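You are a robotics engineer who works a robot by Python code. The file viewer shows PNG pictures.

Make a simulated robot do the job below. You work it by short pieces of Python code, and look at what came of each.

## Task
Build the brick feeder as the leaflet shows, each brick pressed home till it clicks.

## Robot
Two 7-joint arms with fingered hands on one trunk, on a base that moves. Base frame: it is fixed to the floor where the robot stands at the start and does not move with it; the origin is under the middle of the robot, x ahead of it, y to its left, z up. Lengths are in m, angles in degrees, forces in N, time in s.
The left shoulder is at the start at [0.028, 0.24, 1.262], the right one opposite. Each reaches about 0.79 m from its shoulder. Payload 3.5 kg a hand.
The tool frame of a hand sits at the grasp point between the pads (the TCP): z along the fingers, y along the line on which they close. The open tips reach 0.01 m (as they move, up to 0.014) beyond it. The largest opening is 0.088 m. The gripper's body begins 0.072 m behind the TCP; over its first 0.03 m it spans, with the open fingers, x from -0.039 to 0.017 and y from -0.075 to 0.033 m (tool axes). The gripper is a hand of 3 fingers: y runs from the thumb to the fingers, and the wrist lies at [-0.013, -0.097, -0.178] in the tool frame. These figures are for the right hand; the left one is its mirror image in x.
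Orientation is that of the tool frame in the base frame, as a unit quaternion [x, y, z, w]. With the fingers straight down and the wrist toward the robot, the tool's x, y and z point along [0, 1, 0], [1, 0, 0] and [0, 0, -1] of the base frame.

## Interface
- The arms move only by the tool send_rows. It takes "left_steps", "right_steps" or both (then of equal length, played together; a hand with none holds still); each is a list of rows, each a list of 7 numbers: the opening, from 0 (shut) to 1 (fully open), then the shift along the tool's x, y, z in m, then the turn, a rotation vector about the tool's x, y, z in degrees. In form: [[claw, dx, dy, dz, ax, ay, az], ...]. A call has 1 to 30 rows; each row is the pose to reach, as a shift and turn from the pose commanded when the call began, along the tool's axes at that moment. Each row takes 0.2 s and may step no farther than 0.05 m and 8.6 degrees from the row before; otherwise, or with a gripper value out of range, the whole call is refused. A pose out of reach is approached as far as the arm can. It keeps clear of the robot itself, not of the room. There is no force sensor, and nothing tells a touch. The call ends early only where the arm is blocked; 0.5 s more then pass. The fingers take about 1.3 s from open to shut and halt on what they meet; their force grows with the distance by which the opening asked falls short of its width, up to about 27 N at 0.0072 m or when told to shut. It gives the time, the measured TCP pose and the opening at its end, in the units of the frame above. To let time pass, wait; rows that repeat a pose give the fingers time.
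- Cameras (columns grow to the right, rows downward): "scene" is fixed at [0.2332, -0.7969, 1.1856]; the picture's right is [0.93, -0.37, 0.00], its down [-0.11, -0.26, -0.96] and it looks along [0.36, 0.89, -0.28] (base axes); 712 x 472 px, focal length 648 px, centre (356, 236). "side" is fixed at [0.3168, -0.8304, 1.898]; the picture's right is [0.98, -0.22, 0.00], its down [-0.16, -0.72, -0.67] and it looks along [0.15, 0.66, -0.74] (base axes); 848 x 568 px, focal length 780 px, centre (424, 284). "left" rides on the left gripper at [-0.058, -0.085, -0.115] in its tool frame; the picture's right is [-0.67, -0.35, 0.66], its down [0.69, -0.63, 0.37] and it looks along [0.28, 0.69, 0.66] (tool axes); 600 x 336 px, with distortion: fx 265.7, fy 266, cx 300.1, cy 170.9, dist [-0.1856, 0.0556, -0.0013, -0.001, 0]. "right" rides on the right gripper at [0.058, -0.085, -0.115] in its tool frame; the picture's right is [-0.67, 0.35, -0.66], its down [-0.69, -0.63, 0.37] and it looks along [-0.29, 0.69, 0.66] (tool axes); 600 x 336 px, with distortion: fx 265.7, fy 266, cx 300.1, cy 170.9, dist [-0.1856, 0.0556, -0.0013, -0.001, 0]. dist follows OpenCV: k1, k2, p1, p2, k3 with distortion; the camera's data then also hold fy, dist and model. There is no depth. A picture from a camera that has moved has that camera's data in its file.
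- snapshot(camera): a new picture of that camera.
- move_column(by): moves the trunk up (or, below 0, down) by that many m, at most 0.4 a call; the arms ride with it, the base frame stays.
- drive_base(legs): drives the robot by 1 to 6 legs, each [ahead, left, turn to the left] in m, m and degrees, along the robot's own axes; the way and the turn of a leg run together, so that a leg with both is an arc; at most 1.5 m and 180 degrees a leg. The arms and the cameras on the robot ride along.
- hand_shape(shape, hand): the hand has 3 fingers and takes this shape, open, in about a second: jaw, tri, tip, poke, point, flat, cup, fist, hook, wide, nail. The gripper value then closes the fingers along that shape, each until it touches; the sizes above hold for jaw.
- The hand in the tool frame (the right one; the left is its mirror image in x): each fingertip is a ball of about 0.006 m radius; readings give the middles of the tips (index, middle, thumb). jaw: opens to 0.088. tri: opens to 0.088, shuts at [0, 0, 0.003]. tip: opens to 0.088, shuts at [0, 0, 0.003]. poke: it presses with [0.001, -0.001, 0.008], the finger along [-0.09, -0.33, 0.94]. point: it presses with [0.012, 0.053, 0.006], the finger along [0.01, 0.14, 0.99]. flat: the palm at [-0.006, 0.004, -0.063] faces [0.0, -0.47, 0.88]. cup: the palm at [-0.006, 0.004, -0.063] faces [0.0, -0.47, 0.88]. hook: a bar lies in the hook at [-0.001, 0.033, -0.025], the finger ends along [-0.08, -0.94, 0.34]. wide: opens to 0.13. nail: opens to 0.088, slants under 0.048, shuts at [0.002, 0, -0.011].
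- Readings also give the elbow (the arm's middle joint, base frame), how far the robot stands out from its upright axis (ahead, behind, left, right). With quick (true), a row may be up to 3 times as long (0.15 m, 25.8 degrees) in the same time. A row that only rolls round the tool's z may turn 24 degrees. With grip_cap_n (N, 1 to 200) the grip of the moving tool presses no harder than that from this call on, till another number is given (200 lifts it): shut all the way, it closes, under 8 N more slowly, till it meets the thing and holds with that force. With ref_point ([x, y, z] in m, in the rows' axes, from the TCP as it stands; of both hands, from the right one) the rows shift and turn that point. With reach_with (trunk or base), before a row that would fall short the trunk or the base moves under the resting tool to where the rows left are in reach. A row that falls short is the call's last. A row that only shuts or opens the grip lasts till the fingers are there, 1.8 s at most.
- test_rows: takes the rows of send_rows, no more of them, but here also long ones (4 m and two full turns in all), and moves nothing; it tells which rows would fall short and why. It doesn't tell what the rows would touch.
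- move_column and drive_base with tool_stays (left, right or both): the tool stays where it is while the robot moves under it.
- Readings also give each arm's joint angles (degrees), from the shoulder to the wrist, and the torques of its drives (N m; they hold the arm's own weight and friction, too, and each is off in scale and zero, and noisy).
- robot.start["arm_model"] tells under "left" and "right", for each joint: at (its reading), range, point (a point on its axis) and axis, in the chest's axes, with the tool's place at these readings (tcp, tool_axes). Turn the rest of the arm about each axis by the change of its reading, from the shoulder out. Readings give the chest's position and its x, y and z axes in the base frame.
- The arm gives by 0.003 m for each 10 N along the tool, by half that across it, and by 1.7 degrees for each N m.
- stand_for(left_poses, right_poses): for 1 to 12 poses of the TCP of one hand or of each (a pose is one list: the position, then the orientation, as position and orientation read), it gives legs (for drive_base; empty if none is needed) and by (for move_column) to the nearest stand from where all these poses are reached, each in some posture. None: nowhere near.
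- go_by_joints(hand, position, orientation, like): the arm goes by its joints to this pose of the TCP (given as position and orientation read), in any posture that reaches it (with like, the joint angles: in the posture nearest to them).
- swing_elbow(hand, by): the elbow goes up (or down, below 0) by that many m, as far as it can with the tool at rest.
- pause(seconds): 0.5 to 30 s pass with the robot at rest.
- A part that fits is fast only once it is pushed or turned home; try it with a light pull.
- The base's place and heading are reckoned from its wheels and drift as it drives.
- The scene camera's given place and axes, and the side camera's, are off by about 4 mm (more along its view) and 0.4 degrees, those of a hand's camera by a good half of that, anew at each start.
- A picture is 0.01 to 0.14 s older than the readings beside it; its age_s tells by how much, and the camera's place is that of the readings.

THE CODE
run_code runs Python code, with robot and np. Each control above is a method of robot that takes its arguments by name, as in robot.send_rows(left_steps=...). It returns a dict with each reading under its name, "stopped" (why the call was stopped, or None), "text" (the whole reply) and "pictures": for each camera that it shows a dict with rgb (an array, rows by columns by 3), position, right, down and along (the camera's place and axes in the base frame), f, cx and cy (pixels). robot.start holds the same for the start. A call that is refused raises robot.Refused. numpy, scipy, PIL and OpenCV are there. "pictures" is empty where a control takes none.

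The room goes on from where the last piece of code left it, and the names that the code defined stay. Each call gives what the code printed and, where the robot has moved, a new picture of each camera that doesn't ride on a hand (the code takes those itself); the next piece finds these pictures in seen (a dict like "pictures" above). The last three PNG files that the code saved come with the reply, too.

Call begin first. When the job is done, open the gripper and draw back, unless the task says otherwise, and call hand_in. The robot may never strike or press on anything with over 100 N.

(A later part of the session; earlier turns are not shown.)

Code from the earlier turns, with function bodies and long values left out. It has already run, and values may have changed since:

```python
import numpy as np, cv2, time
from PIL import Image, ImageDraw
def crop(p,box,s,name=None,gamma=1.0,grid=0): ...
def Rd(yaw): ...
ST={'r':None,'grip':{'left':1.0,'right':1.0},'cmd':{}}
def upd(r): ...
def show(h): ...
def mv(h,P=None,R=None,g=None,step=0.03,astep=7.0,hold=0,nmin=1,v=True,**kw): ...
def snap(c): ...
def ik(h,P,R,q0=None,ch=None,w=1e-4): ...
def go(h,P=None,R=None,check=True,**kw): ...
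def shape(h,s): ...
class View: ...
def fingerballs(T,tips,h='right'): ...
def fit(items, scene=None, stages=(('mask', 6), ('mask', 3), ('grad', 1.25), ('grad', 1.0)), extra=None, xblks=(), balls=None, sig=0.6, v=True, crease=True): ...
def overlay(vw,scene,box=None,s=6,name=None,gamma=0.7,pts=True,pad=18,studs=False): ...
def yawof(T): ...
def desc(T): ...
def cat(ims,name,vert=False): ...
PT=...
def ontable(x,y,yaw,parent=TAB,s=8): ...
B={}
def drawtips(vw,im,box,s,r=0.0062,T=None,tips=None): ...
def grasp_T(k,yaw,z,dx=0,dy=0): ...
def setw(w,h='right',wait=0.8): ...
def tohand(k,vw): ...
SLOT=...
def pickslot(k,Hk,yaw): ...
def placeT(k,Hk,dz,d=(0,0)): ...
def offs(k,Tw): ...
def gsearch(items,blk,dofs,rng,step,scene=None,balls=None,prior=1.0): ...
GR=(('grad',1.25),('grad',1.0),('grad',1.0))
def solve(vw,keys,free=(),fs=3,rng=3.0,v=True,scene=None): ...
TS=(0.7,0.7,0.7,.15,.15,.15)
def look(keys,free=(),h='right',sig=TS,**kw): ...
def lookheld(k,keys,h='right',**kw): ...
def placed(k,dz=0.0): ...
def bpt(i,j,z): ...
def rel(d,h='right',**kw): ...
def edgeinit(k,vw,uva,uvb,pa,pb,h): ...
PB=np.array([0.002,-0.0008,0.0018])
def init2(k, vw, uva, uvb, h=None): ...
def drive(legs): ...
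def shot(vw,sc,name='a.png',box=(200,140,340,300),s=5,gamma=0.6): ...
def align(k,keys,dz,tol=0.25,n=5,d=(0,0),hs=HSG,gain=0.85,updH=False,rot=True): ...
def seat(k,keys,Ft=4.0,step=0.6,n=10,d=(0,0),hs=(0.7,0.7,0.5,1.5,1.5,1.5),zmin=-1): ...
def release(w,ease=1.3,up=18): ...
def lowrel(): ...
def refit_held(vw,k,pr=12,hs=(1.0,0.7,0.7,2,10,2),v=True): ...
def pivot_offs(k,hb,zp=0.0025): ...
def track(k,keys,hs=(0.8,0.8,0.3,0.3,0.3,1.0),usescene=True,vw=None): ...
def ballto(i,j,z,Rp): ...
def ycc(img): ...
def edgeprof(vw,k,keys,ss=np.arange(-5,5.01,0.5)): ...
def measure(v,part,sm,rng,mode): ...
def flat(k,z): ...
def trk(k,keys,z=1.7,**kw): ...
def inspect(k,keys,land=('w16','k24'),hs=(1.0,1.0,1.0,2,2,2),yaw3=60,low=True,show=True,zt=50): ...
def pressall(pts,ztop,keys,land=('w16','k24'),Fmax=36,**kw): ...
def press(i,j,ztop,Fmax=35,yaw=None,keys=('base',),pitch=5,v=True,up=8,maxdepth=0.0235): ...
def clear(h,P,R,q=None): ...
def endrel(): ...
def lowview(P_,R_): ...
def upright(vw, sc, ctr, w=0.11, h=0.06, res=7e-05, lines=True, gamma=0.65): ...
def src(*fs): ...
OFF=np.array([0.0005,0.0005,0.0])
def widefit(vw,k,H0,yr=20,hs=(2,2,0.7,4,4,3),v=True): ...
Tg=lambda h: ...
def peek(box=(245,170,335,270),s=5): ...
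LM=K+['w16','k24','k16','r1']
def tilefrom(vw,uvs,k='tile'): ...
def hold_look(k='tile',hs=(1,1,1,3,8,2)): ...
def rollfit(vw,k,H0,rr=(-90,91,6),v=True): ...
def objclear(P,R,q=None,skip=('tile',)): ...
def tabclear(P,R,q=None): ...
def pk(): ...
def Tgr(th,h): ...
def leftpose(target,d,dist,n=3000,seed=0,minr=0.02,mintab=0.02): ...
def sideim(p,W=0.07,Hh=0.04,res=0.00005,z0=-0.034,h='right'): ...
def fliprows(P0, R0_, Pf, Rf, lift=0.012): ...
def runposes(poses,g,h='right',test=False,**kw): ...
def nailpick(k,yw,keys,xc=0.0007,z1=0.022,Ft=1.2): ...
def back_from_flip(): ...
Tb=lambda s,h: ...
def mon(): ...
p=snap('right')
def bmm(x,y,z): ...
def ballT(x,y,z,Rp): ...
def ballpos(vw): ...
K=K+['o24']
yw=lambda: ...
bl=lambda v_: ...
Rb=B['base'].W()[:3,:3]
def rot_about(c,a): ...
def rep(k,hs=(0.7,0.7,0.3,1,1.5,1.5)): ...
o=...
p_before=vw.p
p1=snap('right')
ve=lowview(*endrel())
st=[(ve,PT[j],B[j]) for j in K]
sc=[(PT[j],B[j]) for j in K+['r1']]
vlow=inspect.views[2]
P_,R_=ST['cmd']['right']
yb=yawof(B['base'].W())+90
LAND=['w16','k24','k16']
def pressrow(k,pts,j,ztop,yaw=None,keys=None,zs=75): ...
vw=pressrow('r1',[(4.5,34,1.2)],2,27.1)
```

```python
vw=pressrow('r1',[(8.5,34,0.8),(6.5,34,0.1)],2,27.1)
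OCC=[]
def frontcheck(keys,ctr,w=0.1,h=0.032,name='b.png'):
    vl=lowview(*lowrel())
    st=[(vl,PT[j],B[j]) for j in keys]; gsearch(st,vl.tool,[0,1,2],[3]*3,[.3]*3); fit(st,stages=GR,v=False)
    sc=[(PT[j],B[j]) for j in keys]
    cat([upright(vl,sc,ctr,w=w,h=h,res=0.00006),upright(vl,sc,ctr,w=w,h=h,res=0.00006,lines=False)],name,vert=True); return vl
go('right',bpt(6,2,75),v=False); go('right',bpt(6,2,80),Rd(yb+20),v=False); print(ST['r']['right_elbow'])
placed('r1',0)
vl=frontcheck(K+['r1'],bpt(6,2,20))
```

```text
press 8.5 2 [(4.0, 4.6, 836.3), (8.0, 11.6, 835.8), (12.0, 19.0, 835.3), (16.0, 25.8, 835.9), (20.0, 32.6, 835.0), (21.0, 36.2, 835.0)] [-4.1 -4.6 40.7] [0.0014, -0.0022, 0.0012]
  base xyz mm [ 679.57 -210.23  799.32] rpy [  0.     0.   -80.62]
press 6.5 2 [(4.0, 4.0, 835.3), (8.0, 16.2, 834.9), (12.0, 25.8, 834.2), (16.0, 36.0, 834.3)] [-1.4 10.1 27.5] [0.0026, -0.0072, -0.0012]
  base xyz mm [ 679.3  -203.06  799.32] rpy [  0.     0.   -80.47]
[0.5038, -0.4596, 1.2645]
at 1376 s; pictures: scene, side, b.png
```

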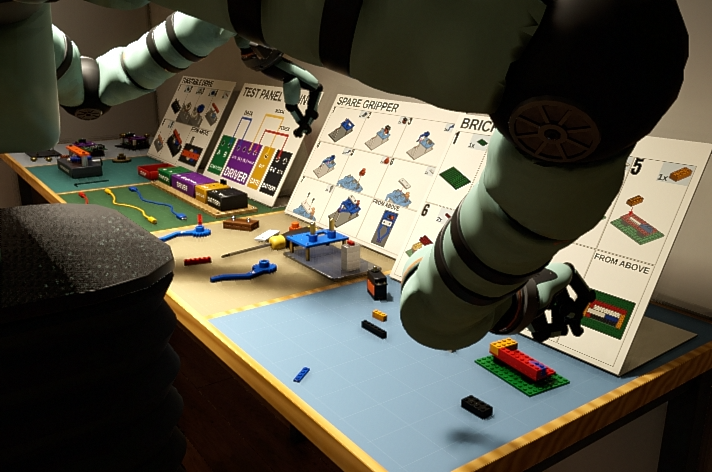

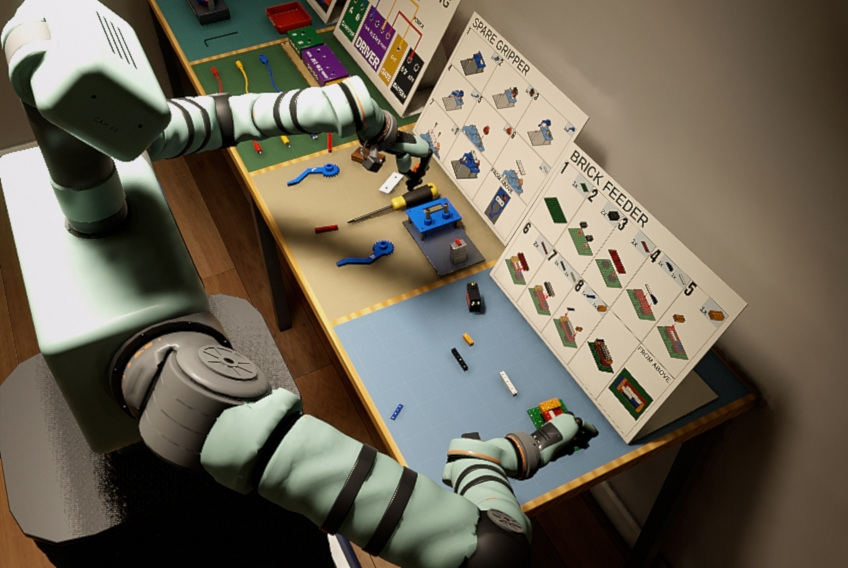

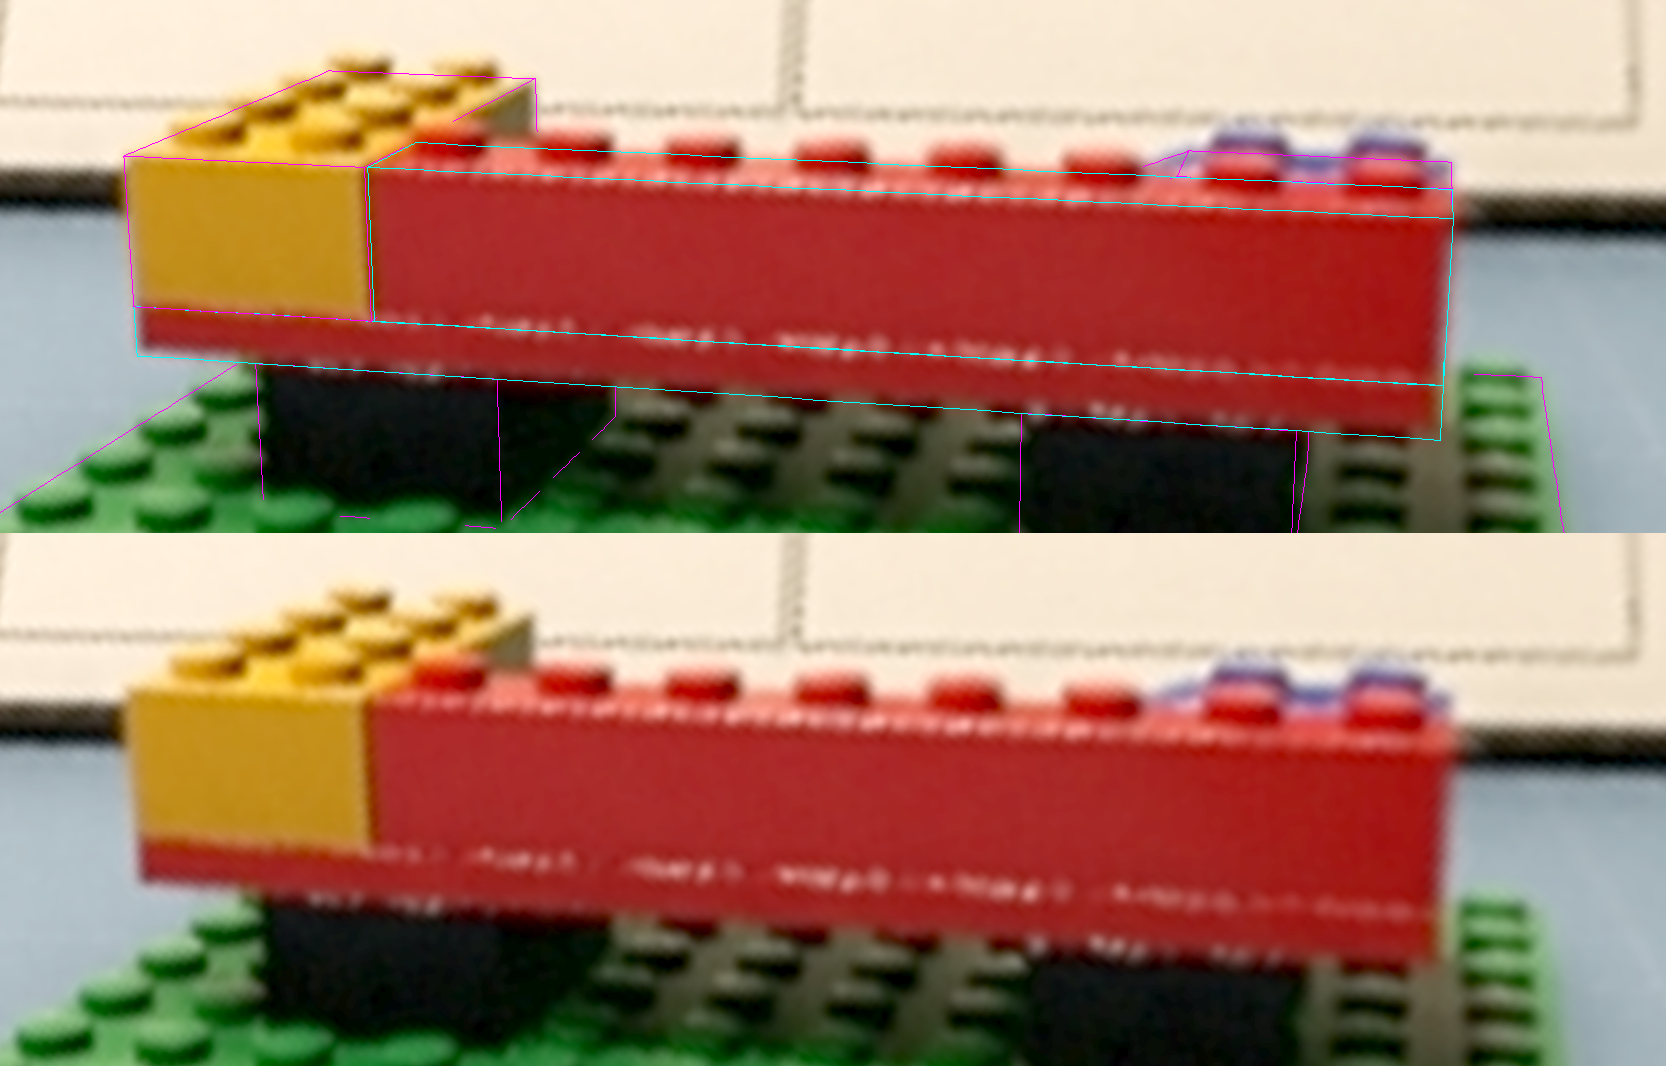

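```python
K=K+['r1']
go('right',[0.60,-0.22,0.93],Rd(20),v=False)
go('right',[0.52,-0.16,0.98],Rd(10),v=False); print(ST['r']['right_elbow'])
r=upd(robot.swing_elbow(hand='right',by=1.04-ST['r']['right_elbow'][2])); show('right'); print(r['right_elbow'],r['stands out'])
shape('right','tri'); upd(robot.pause(seconds=0.5)); setw(0.020)
ps=snap('side'); crop(ps,(270,90,420,200),6,'a.png')
print(r['robot x, y, heading'],r['left_position'],r['left_elbow'])
```

```text
[0.5094, -0.4439, 1.2692]
right pos [ 0.5173 -0.1627  0.9807] err mm [-2.7 -2.7  0.7] rot err [ 0.05  0.41 -0.18] w 0.0 q [32.9, 31.2, -43.1, 128.9, 64.1, -135.8, 116.2] stopped None
[0.4032, -0.4522, 1.0394] [0.51, 0.262, 0.493, 0.432]
grip right 0.0192 [[0.0067, 0.015, 0.0033], [-0.0082, 0.0157, 0.0027], [0.0003, -0.0151, 0.0019]] None
0.0206 [[0.0069, 0.0157, 0.0031], [-0.0078, 0.0163, 0.0025], [-0.0001, -0.0166, 0.0029]]
[0.1081, -0.1591, 15.9] [0.5159, 0.1476, 1.0497] [0.2164, 0.3014, 1.1108]
at 1385 s; pictures: scene, side, a.png
```

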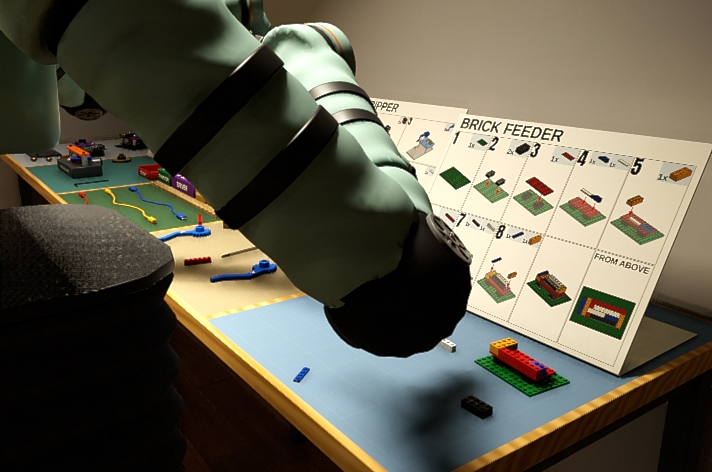

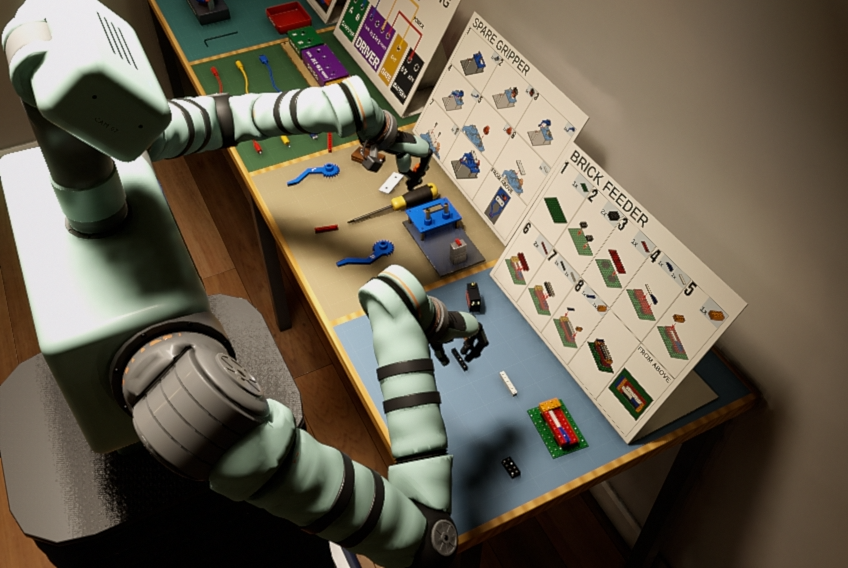

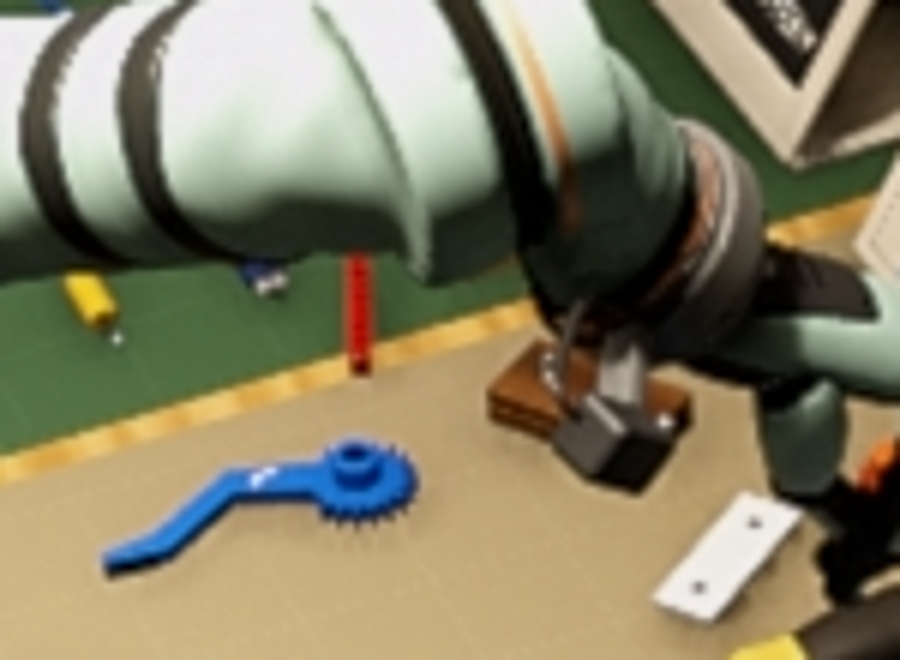

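```python
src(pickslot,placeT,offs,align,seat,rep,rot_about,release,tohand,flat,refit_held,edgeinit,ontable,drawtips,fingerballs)
import inspect as _i
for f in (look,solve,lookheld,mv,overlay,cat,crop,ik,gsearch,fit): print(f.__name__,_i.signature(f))
print(LM,LAND,OFF,TS,PB,list(B),list(PT))
for k in SLOT: print(k,desc(SLOT[k]))
print(ST['r']['text'])
```

```text
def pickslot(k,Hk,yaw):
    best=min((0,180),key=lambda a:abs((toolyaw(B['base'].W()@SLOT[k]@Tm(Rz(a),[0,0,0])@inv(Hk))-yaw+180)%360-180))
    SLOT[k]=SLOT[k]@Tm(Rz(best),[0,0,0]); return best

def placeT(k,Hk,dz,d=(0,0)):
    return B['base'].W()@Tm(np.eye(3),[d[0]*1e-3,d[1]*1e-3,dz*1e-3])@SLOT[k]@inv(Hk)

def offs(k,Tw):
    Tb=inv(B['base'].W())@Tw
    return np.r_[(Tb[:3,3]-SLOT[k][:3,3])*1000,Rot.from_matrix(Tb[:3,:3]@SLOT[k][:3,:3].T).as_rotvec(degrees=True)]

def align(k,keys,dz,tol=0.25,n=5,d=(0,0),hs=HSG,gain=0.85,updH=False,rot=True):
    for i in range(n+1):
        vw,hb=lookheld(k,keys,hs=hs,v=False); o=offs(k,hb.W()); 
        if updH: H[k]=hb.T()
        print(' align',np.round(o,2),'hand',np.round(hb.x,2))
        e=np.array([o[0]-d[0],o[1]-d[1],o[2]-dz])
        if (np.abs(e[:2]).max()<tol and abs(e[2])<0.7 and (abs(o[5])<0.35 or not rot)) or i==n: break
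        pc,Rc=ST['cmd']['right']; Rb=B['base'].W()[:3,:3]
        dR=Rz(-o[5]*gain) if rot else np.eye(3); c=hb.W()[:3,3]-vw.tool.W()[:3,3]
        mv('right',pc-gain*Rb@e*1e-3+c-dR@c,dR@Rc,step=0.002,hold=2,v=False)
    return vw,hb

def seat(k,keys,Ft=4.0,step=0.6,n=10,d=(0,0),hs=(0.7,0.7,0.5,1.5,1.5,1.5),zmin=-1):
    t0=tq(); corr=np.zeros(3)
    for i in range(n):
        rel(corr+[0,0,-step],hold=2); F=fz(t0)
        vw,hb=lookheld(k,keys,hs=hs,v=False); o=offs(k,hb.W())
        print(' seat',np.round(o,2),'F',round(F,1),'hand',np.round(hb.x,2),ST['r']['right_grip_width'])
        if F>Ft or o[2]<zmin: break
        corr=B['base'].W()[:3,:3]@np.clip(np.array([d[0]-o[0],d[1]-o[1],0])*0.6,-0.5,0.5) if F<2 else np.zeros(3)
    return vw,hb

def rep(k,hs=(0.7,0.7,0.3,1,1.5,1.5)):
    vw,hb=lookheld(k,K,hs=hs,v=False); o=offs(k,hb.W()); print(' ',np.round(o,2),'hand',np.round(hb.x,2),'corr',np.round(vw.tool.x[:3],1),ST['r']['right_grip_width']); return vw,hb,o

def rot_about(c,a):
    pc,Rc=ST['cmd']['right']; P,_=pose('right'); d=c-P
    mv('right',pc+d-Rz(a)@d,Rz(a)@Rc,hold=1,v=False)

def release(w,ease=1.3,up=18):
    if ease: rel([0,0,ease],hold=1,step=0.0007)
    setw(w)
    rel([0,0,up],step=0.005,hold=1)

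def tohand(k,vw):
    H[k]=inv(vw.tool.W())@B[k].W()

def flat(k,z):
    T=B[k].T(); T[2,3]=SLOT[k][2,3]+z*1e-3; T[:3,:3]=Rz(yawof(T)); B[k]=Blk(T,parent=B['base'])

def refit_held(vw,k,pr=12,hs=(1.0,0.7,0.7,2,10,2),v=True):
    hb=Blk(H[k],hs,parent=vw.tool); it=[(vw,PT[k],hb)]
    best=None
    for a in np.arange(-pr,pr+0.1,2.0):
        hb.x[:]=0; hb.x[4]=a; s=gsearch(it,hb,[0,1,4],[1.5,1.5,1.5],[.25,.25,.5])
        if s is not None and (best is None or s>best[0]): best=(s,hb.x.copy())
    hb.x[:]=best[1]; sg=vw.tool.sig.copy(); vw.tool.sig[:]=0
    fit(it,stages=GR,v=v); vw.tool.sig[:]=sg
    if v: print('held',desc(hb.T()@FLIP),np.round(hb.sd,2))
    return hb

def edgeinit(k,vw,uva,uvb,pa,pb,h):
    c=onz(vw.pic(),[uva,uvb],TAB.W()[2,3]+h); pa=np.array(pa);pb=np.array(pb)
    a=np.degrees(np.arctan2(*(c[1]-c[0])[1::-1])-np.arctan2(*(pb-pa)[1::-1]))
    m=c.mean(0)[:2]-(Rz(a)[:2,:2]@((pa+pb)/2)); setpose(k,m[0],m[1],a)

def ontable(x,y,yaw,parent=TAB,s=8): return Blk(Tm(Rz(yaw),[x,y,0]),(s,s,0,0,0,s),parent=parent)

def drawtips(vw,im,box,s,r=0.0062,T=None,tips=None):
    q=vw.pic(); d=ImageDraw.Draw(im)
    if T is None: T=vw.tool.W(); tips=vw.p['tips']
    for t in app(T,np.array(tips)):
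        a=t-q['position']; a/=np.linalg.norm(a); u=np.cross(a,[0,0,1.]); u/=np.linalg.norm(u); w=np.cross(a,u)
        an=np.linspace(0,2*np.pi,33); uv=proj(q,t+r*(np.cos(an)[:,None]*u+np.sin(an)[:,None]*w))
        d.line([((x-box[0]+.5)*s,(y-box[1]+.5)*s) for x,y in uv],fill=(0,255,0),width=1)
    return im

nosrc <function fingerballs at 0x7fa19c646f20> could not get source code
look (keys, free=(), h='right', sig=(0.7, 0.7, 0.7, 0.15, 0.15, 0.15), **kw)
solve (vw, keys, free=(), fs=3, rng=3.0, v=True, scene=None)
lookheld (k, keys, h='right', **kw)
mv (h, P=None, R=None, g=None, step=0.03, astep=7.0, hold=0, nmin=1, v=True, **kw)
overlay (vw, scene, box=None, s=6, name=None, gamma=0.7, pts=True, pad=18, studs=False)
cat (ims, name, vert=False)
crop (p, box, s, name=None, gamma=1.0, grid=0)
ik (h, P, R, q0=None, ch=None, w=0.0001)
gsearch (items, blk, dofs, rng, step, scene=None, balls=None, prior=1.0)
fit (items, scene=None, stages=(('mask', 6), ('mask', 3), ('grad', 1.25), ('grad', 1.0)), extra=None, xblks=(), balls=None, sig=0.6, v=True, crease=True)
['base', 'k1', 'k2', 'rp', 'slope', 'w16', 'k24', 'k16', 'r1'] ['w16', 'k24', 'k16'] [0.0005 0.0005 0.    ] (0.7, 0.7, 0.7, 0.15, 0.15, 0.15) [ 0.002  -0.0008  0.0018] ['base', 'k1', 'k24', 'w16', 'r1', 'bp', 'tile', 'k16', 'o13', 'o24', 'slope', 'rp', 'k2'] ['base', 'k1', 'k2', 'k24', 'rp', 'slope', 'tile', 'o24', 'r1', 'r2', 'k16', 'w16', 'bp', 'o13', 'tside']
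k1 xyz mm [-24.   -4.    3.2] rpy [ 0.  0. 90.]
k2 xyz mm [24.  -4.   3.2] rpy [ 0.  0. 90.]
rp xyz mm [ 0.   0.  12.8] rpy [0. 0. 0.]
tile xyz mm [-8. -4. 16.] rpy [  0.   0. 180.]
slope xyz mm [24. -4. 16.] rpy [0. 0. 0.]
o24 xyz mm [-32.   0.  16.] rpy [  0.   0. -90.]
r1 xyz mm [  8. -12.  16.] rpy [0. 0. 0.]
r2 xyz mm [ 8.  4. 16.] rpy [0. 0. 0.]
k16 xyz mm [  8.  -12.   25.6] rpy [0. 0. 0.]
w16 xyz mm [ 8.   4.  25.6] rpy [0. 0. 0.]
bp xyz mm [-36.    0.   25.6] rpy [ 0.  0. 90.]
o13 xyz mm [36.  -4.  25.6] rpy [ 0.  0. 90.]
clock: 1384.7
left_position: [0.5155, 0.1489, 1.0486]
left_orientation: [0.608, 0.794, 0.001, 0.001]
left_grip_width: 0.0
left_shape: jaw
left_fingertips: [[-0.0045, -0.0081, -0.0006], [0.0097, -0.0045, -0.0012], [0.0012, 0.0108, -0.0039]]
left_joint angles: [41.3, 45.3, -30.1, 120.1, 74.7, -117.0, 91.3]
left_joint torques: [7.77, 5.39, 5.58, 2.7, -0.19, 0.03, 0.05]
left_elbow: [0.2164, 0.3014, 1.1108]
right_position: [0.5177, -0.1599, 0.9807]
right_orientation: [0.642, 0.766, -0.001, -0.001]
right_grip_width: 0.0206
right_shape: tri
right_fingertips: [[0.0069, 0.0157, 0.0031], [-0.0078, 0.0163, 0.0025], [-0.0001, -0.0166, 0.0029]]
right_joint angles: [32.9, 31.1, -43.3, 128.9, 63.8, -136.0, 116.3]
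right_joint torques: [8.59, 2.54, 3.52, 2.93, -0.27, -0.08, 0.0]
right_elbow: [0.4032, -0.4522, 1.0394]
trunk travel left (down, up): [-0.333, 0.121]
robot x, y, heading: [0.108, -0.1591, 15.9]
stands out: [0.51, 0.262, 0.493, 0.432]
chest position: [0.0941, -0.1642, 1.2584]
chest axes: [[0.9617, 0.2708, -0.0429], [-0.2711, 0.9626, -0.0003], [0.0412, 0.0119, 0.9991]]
at 1385 s; pictures: none, as the robot has not moved
```

```python
ps=snap('side'); pc_=snap('scene')
Image.fromarray(ps['rgb']).resize((1696,1136),Image.LANCZOS).save('a.png')
Image.fromarray(pc_['rgb']).resize((1424,944),Image.LANCZOS).save('b.png')
import os,glob
print(sorted(glob.glob('*.png')), os.getcwd())
```

```text
['a.png', 'b.png', 'c.png', 'leaf.png', 'left.png', 'right.png'] /workdir/runs/start0
at 1385 s; pictures: a.png, b.png
```

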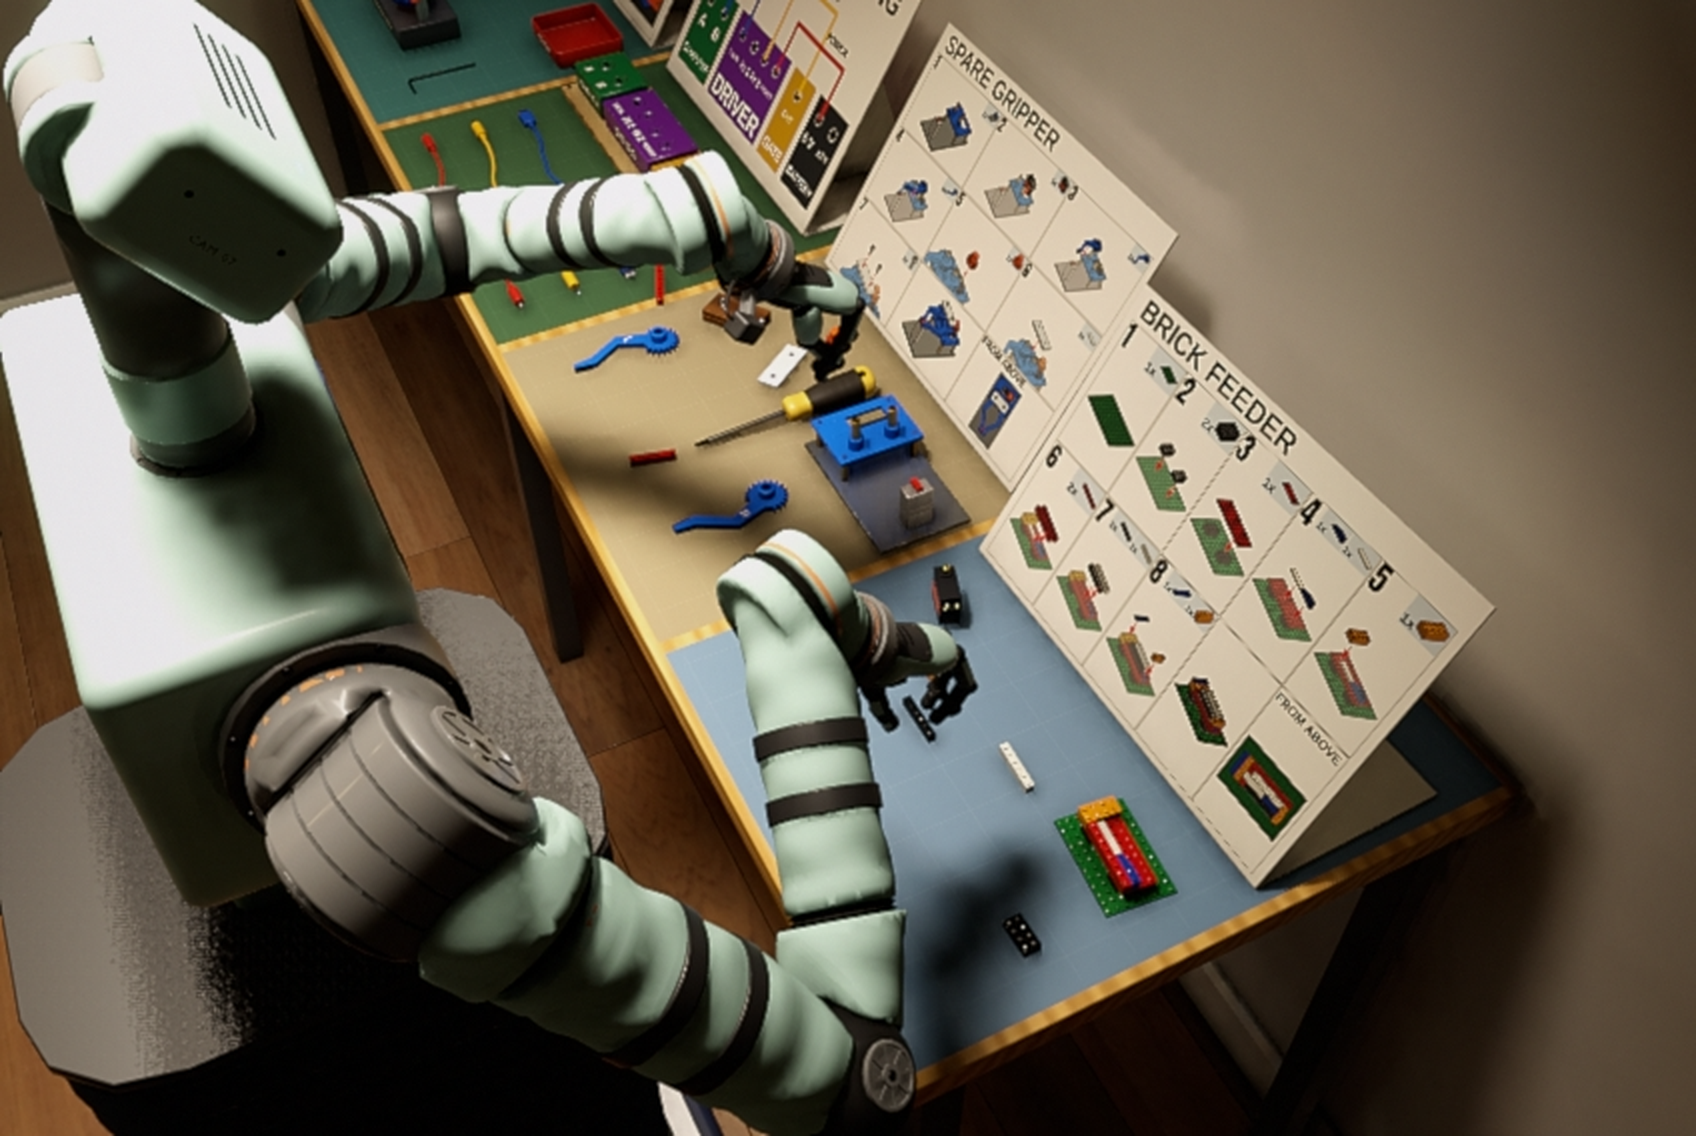

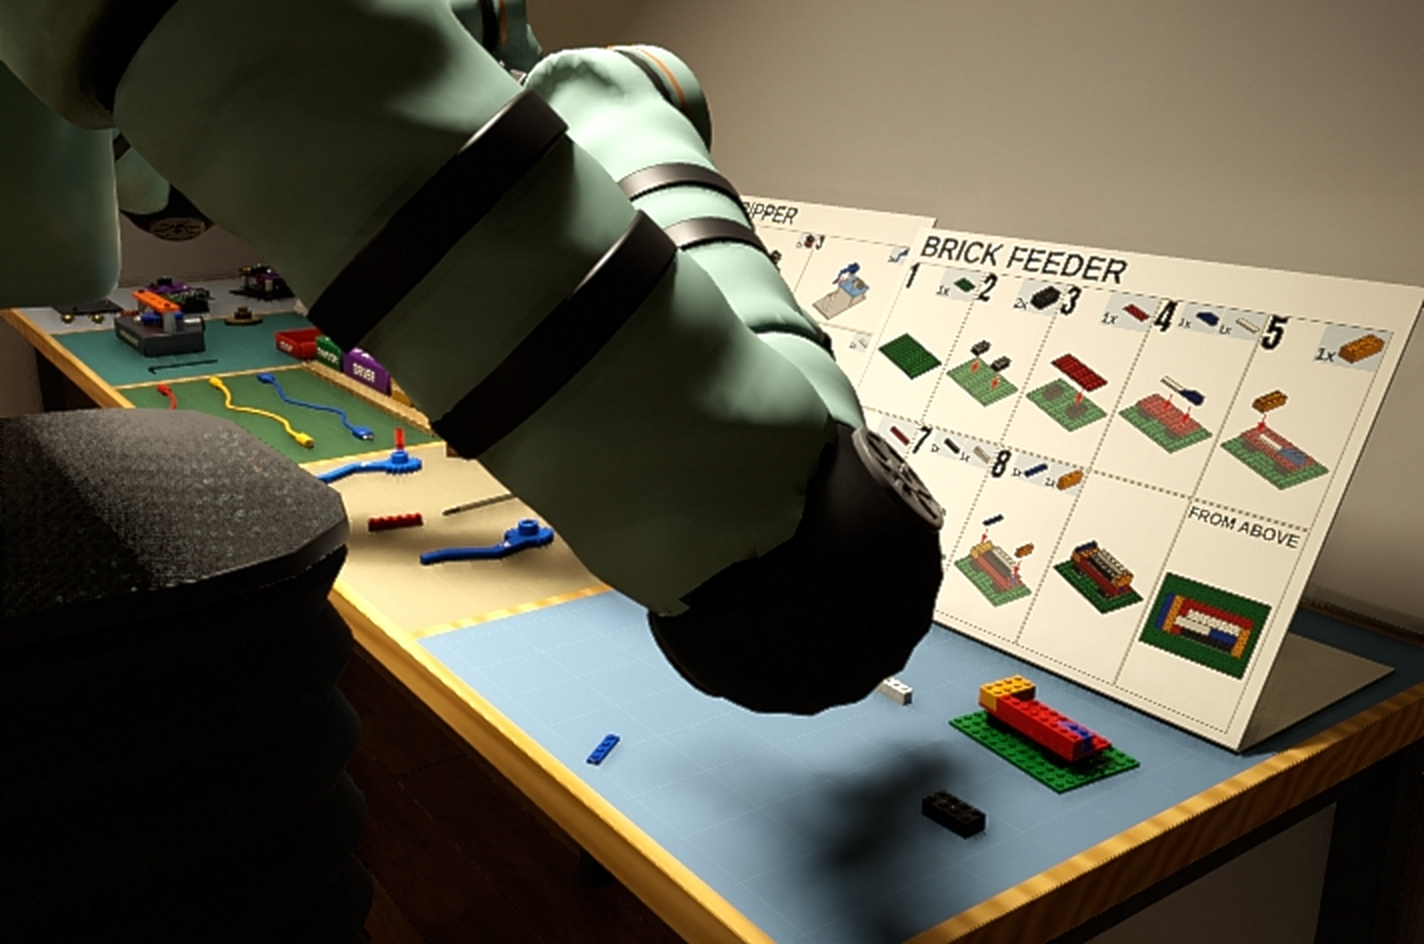

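View /workdir/runs/start0/leaf.png

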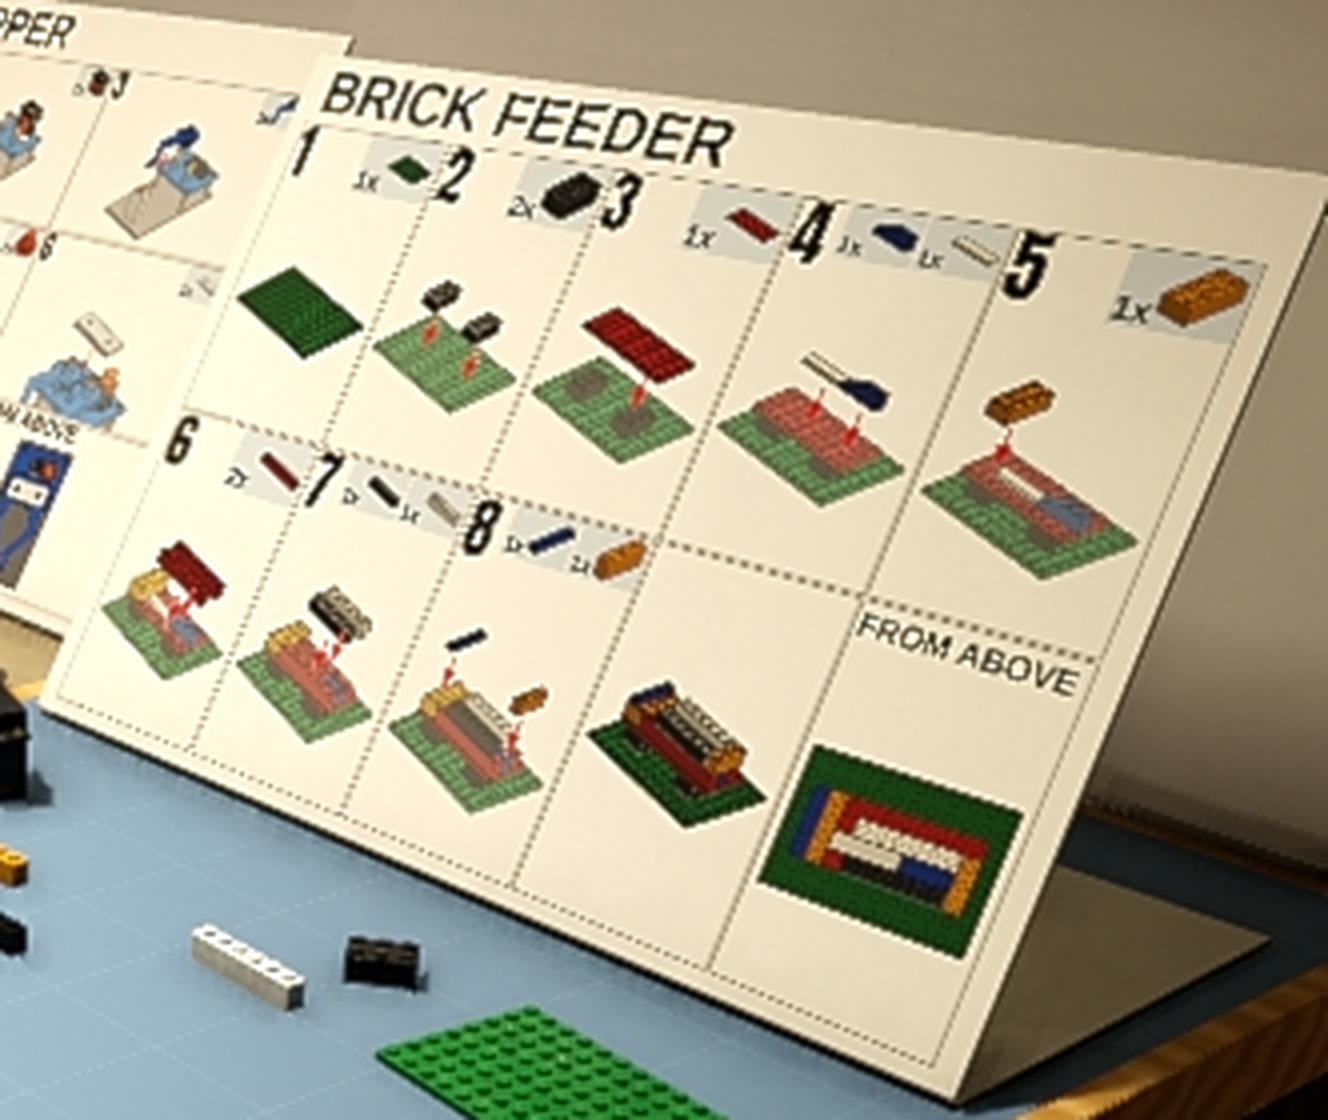

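```python
print(ST['r']['robot x, y, heading']); HOME=np.array(ST['r']['robot x, y, heading'])
r=drive([[-0.015,0.74,0]])
p=snap('right'); crop(p,(0,0,600,336),2.5,'a.png',gamma=0.7)
```

```text
[0.108, -0.1591, 15.9]
None [-0.0996, 0.5491, 15.5] [0.3089, 0.5446, 0.9806] [0.3086, 0.8553, 1.0496]
Traceback (most recent call last):
  File "code173", line 3, in <module>
    p=snap('right'); crop(p,(0,0,600,336),2.5,'a.png',gamma=0.7)
                     ~~~~^^^^^^^^^^^^^^^^^^^^^^^^^^^^^^^^^^^^^^^
TypeError: 'float' object cannot be interpreted as an integer
at 1389 s; pictures: scene, side
```

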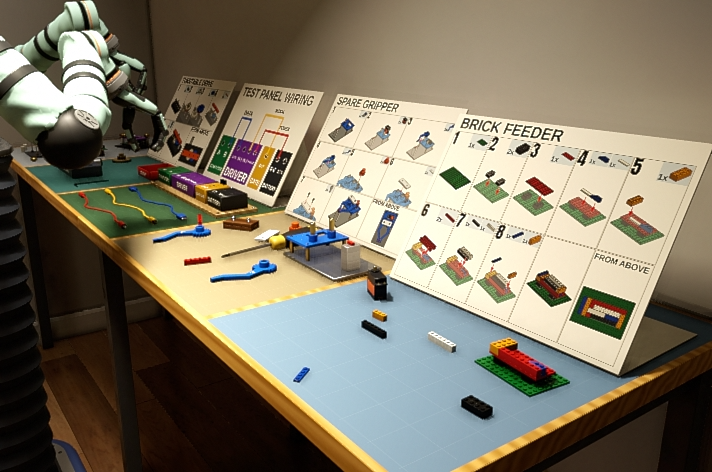

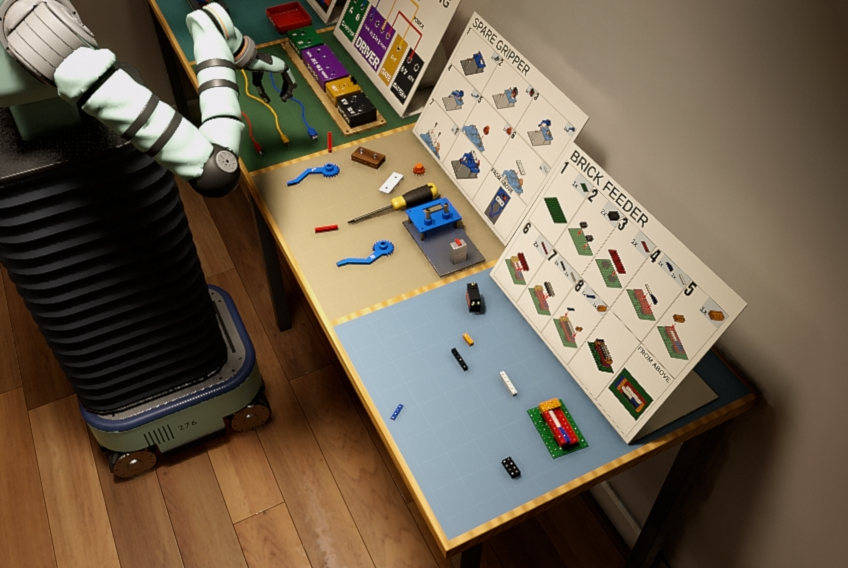

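```python
P=np.array([0.41,0.59,0.90]); R=Rd(-17)
print(tabclear(P,R))
go('right',P+[0,0,0.05],R,v=False); go('right',P,R,hold=2,v=False)
print(ST['r']['right_joint angles'],ST['r']['right_elbow'])
vw=View(snap('right'),sig=TS); crop(vw.p,(0,0,600,336),3,'a.png',gamma=0.7,grid=50)
```

```text
[0.145 0.18  0.226 0.197]
[43.1, 19.0, -48.6, 89.7, 47.5, -121.6, 127.1] [0.2162, 0.3339, 1.0507]
at 1391 s; pictures: scene, side, a.png
```

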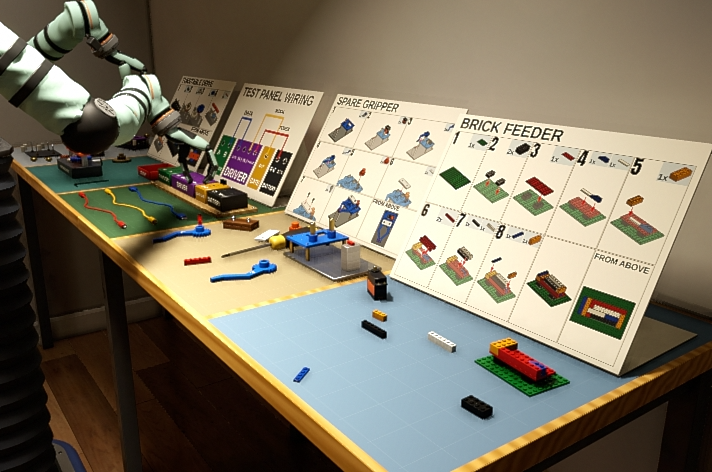

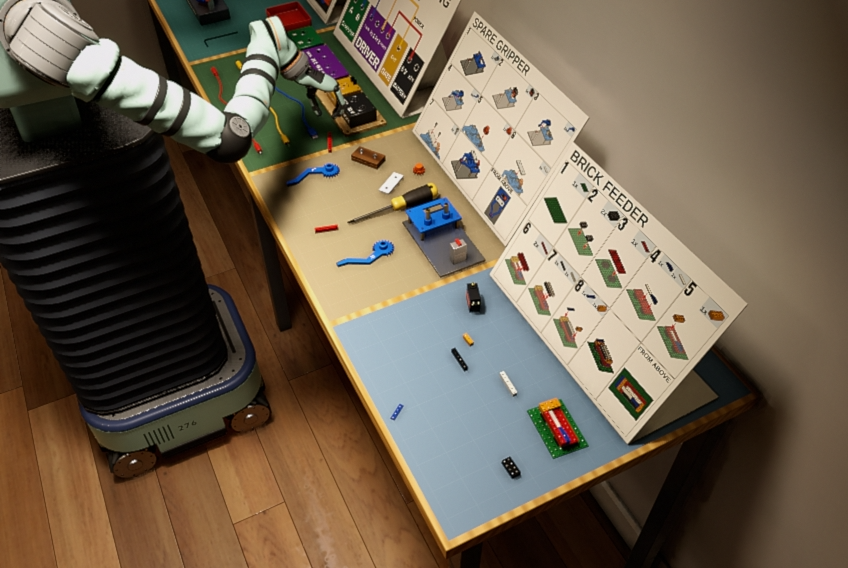

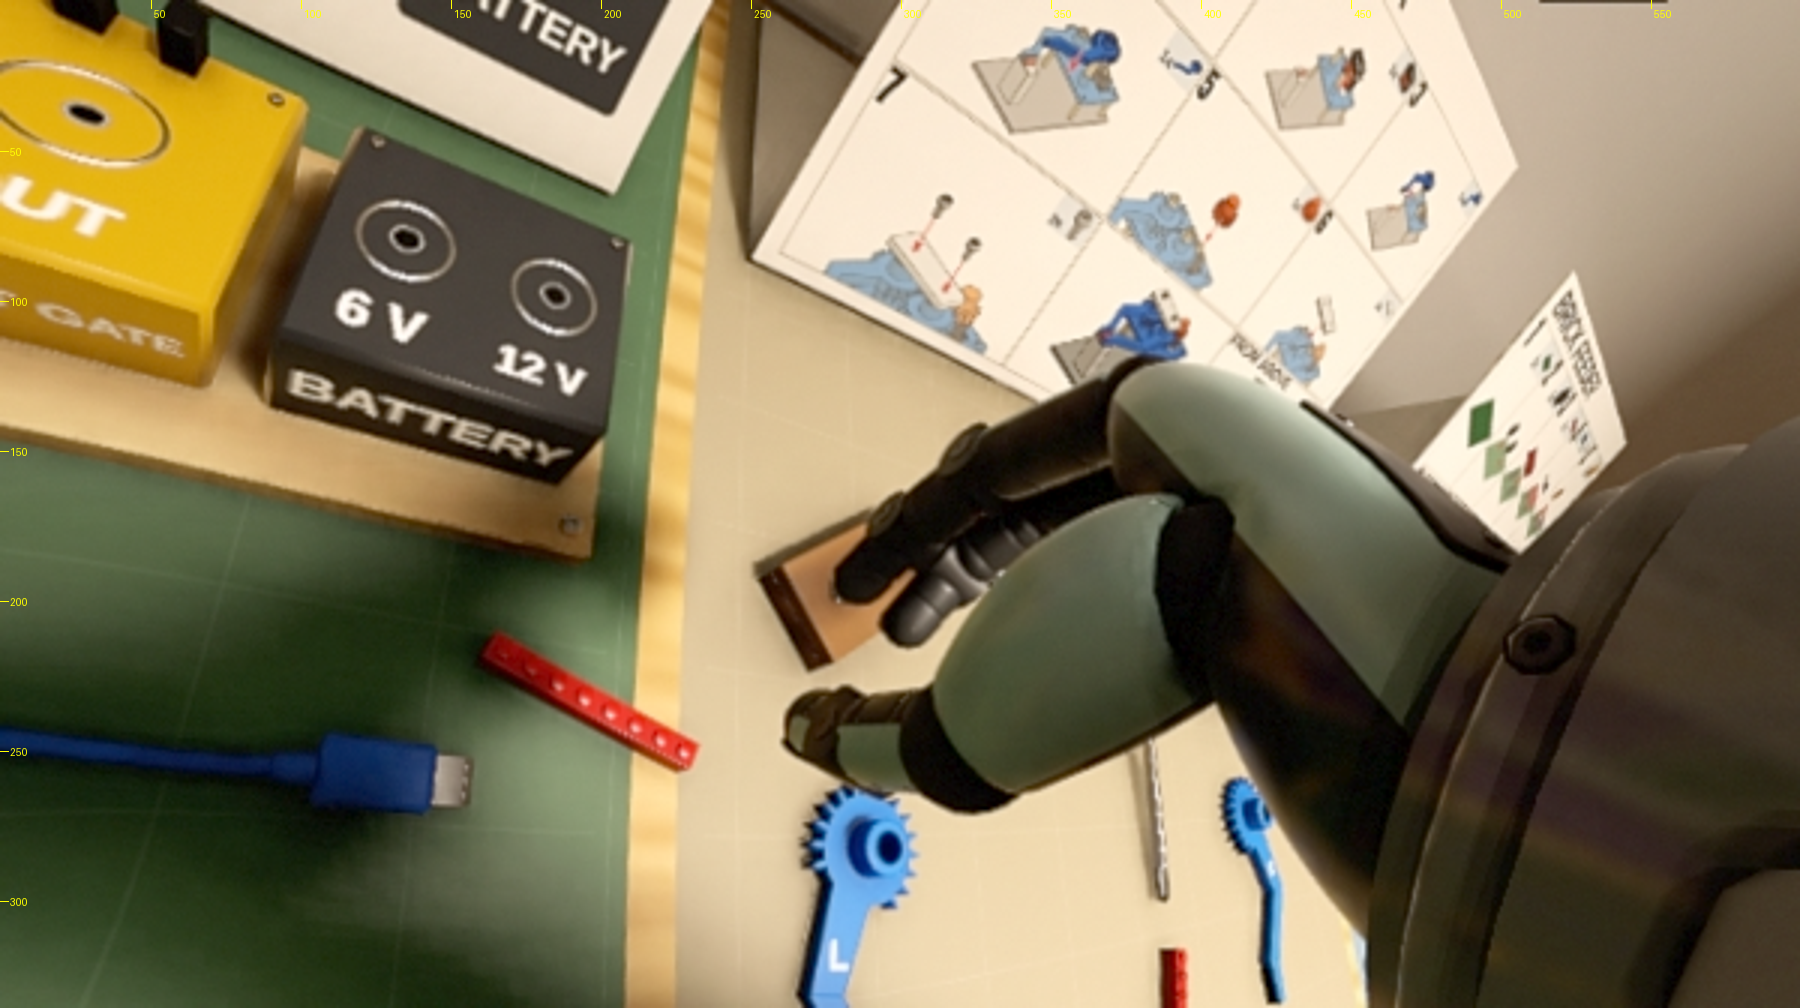

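```python
init2('r2',vw,(227.5,250),(167.5,217)); print(desc(B['r2'].W()))
vw.tool.sig[:]=0
solve(vw,['r2'],free=['r2'],fs=2); print(desc(B['r2'].W()))
im1=overlay(vw,[(PT['r2'],B['r2'])],s=8)
yw=lambda: yawof(B['r2'].W())-90
Tg=grasp_T('r2',yw(),0.035,dx=0.010); print(tabclear(Tg[:3,3]-[0,0,0.03],Tg[:3,:3]))
go('right',Tg[:3,3]+[0,0,0.02],Tg[:3,:3],v=False); go('right',Tg[:3,3]+OFF,Tg[:3,:3],hold=2,v=False)
vw=View(snap('right'),sig=(0,0,0,0,0,0)); solve(vw,['r2'],free=['r2'],fs=3); print(desc(B['r2'].W()))
cat([im1,shot(vw,[(PT['r2'],B['r2'])],None,box=(150,150,340,300))],'a.png')
```

```text
xyz mm [400.32 614.11 799.32] rpy [ 0.    0.   84.76]
ri529/r2 n=48 mad=0.04 mean=-0.01
tool xyz mm [411.1 588.1 898.9] rpy [179.89  -0.34  72.85] corr [0. 0. 0. 0. 0. 0.]
r2 world xyz mm [403.92 613.71 799.32] rpy [ 0.    0.   83.69] | in tool xyz mm [ 21.76 -14.61  99.69] rpy [  0.17  -0.32 -10.84]
xyz mm [403.92 613.71 799.32] rpy [ 0.    0.   83.69]
[0.049 0.084 0.13  0.101]
ri530/r2 n=57 mad=0.14 mean=-0.05
tool xyz mm [403.7 624.  835.5] rpy [179.76  -0.09  83.68] corr [0. 0. 0. 0. 0. 0.]
r2 world xyz mm [411.92 612.78 799.32] rpy [ 0.    0.   83.57] | in tool xyz mm [-10.31   9.26  36.2 ] rpy [ 0.24 -0.09  0.1 ]
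xyz mm [411.92 612.78 799.32] rpy [ 0.    0.   83.57]
at 1393 s; pictures: scene, side, a.png
```

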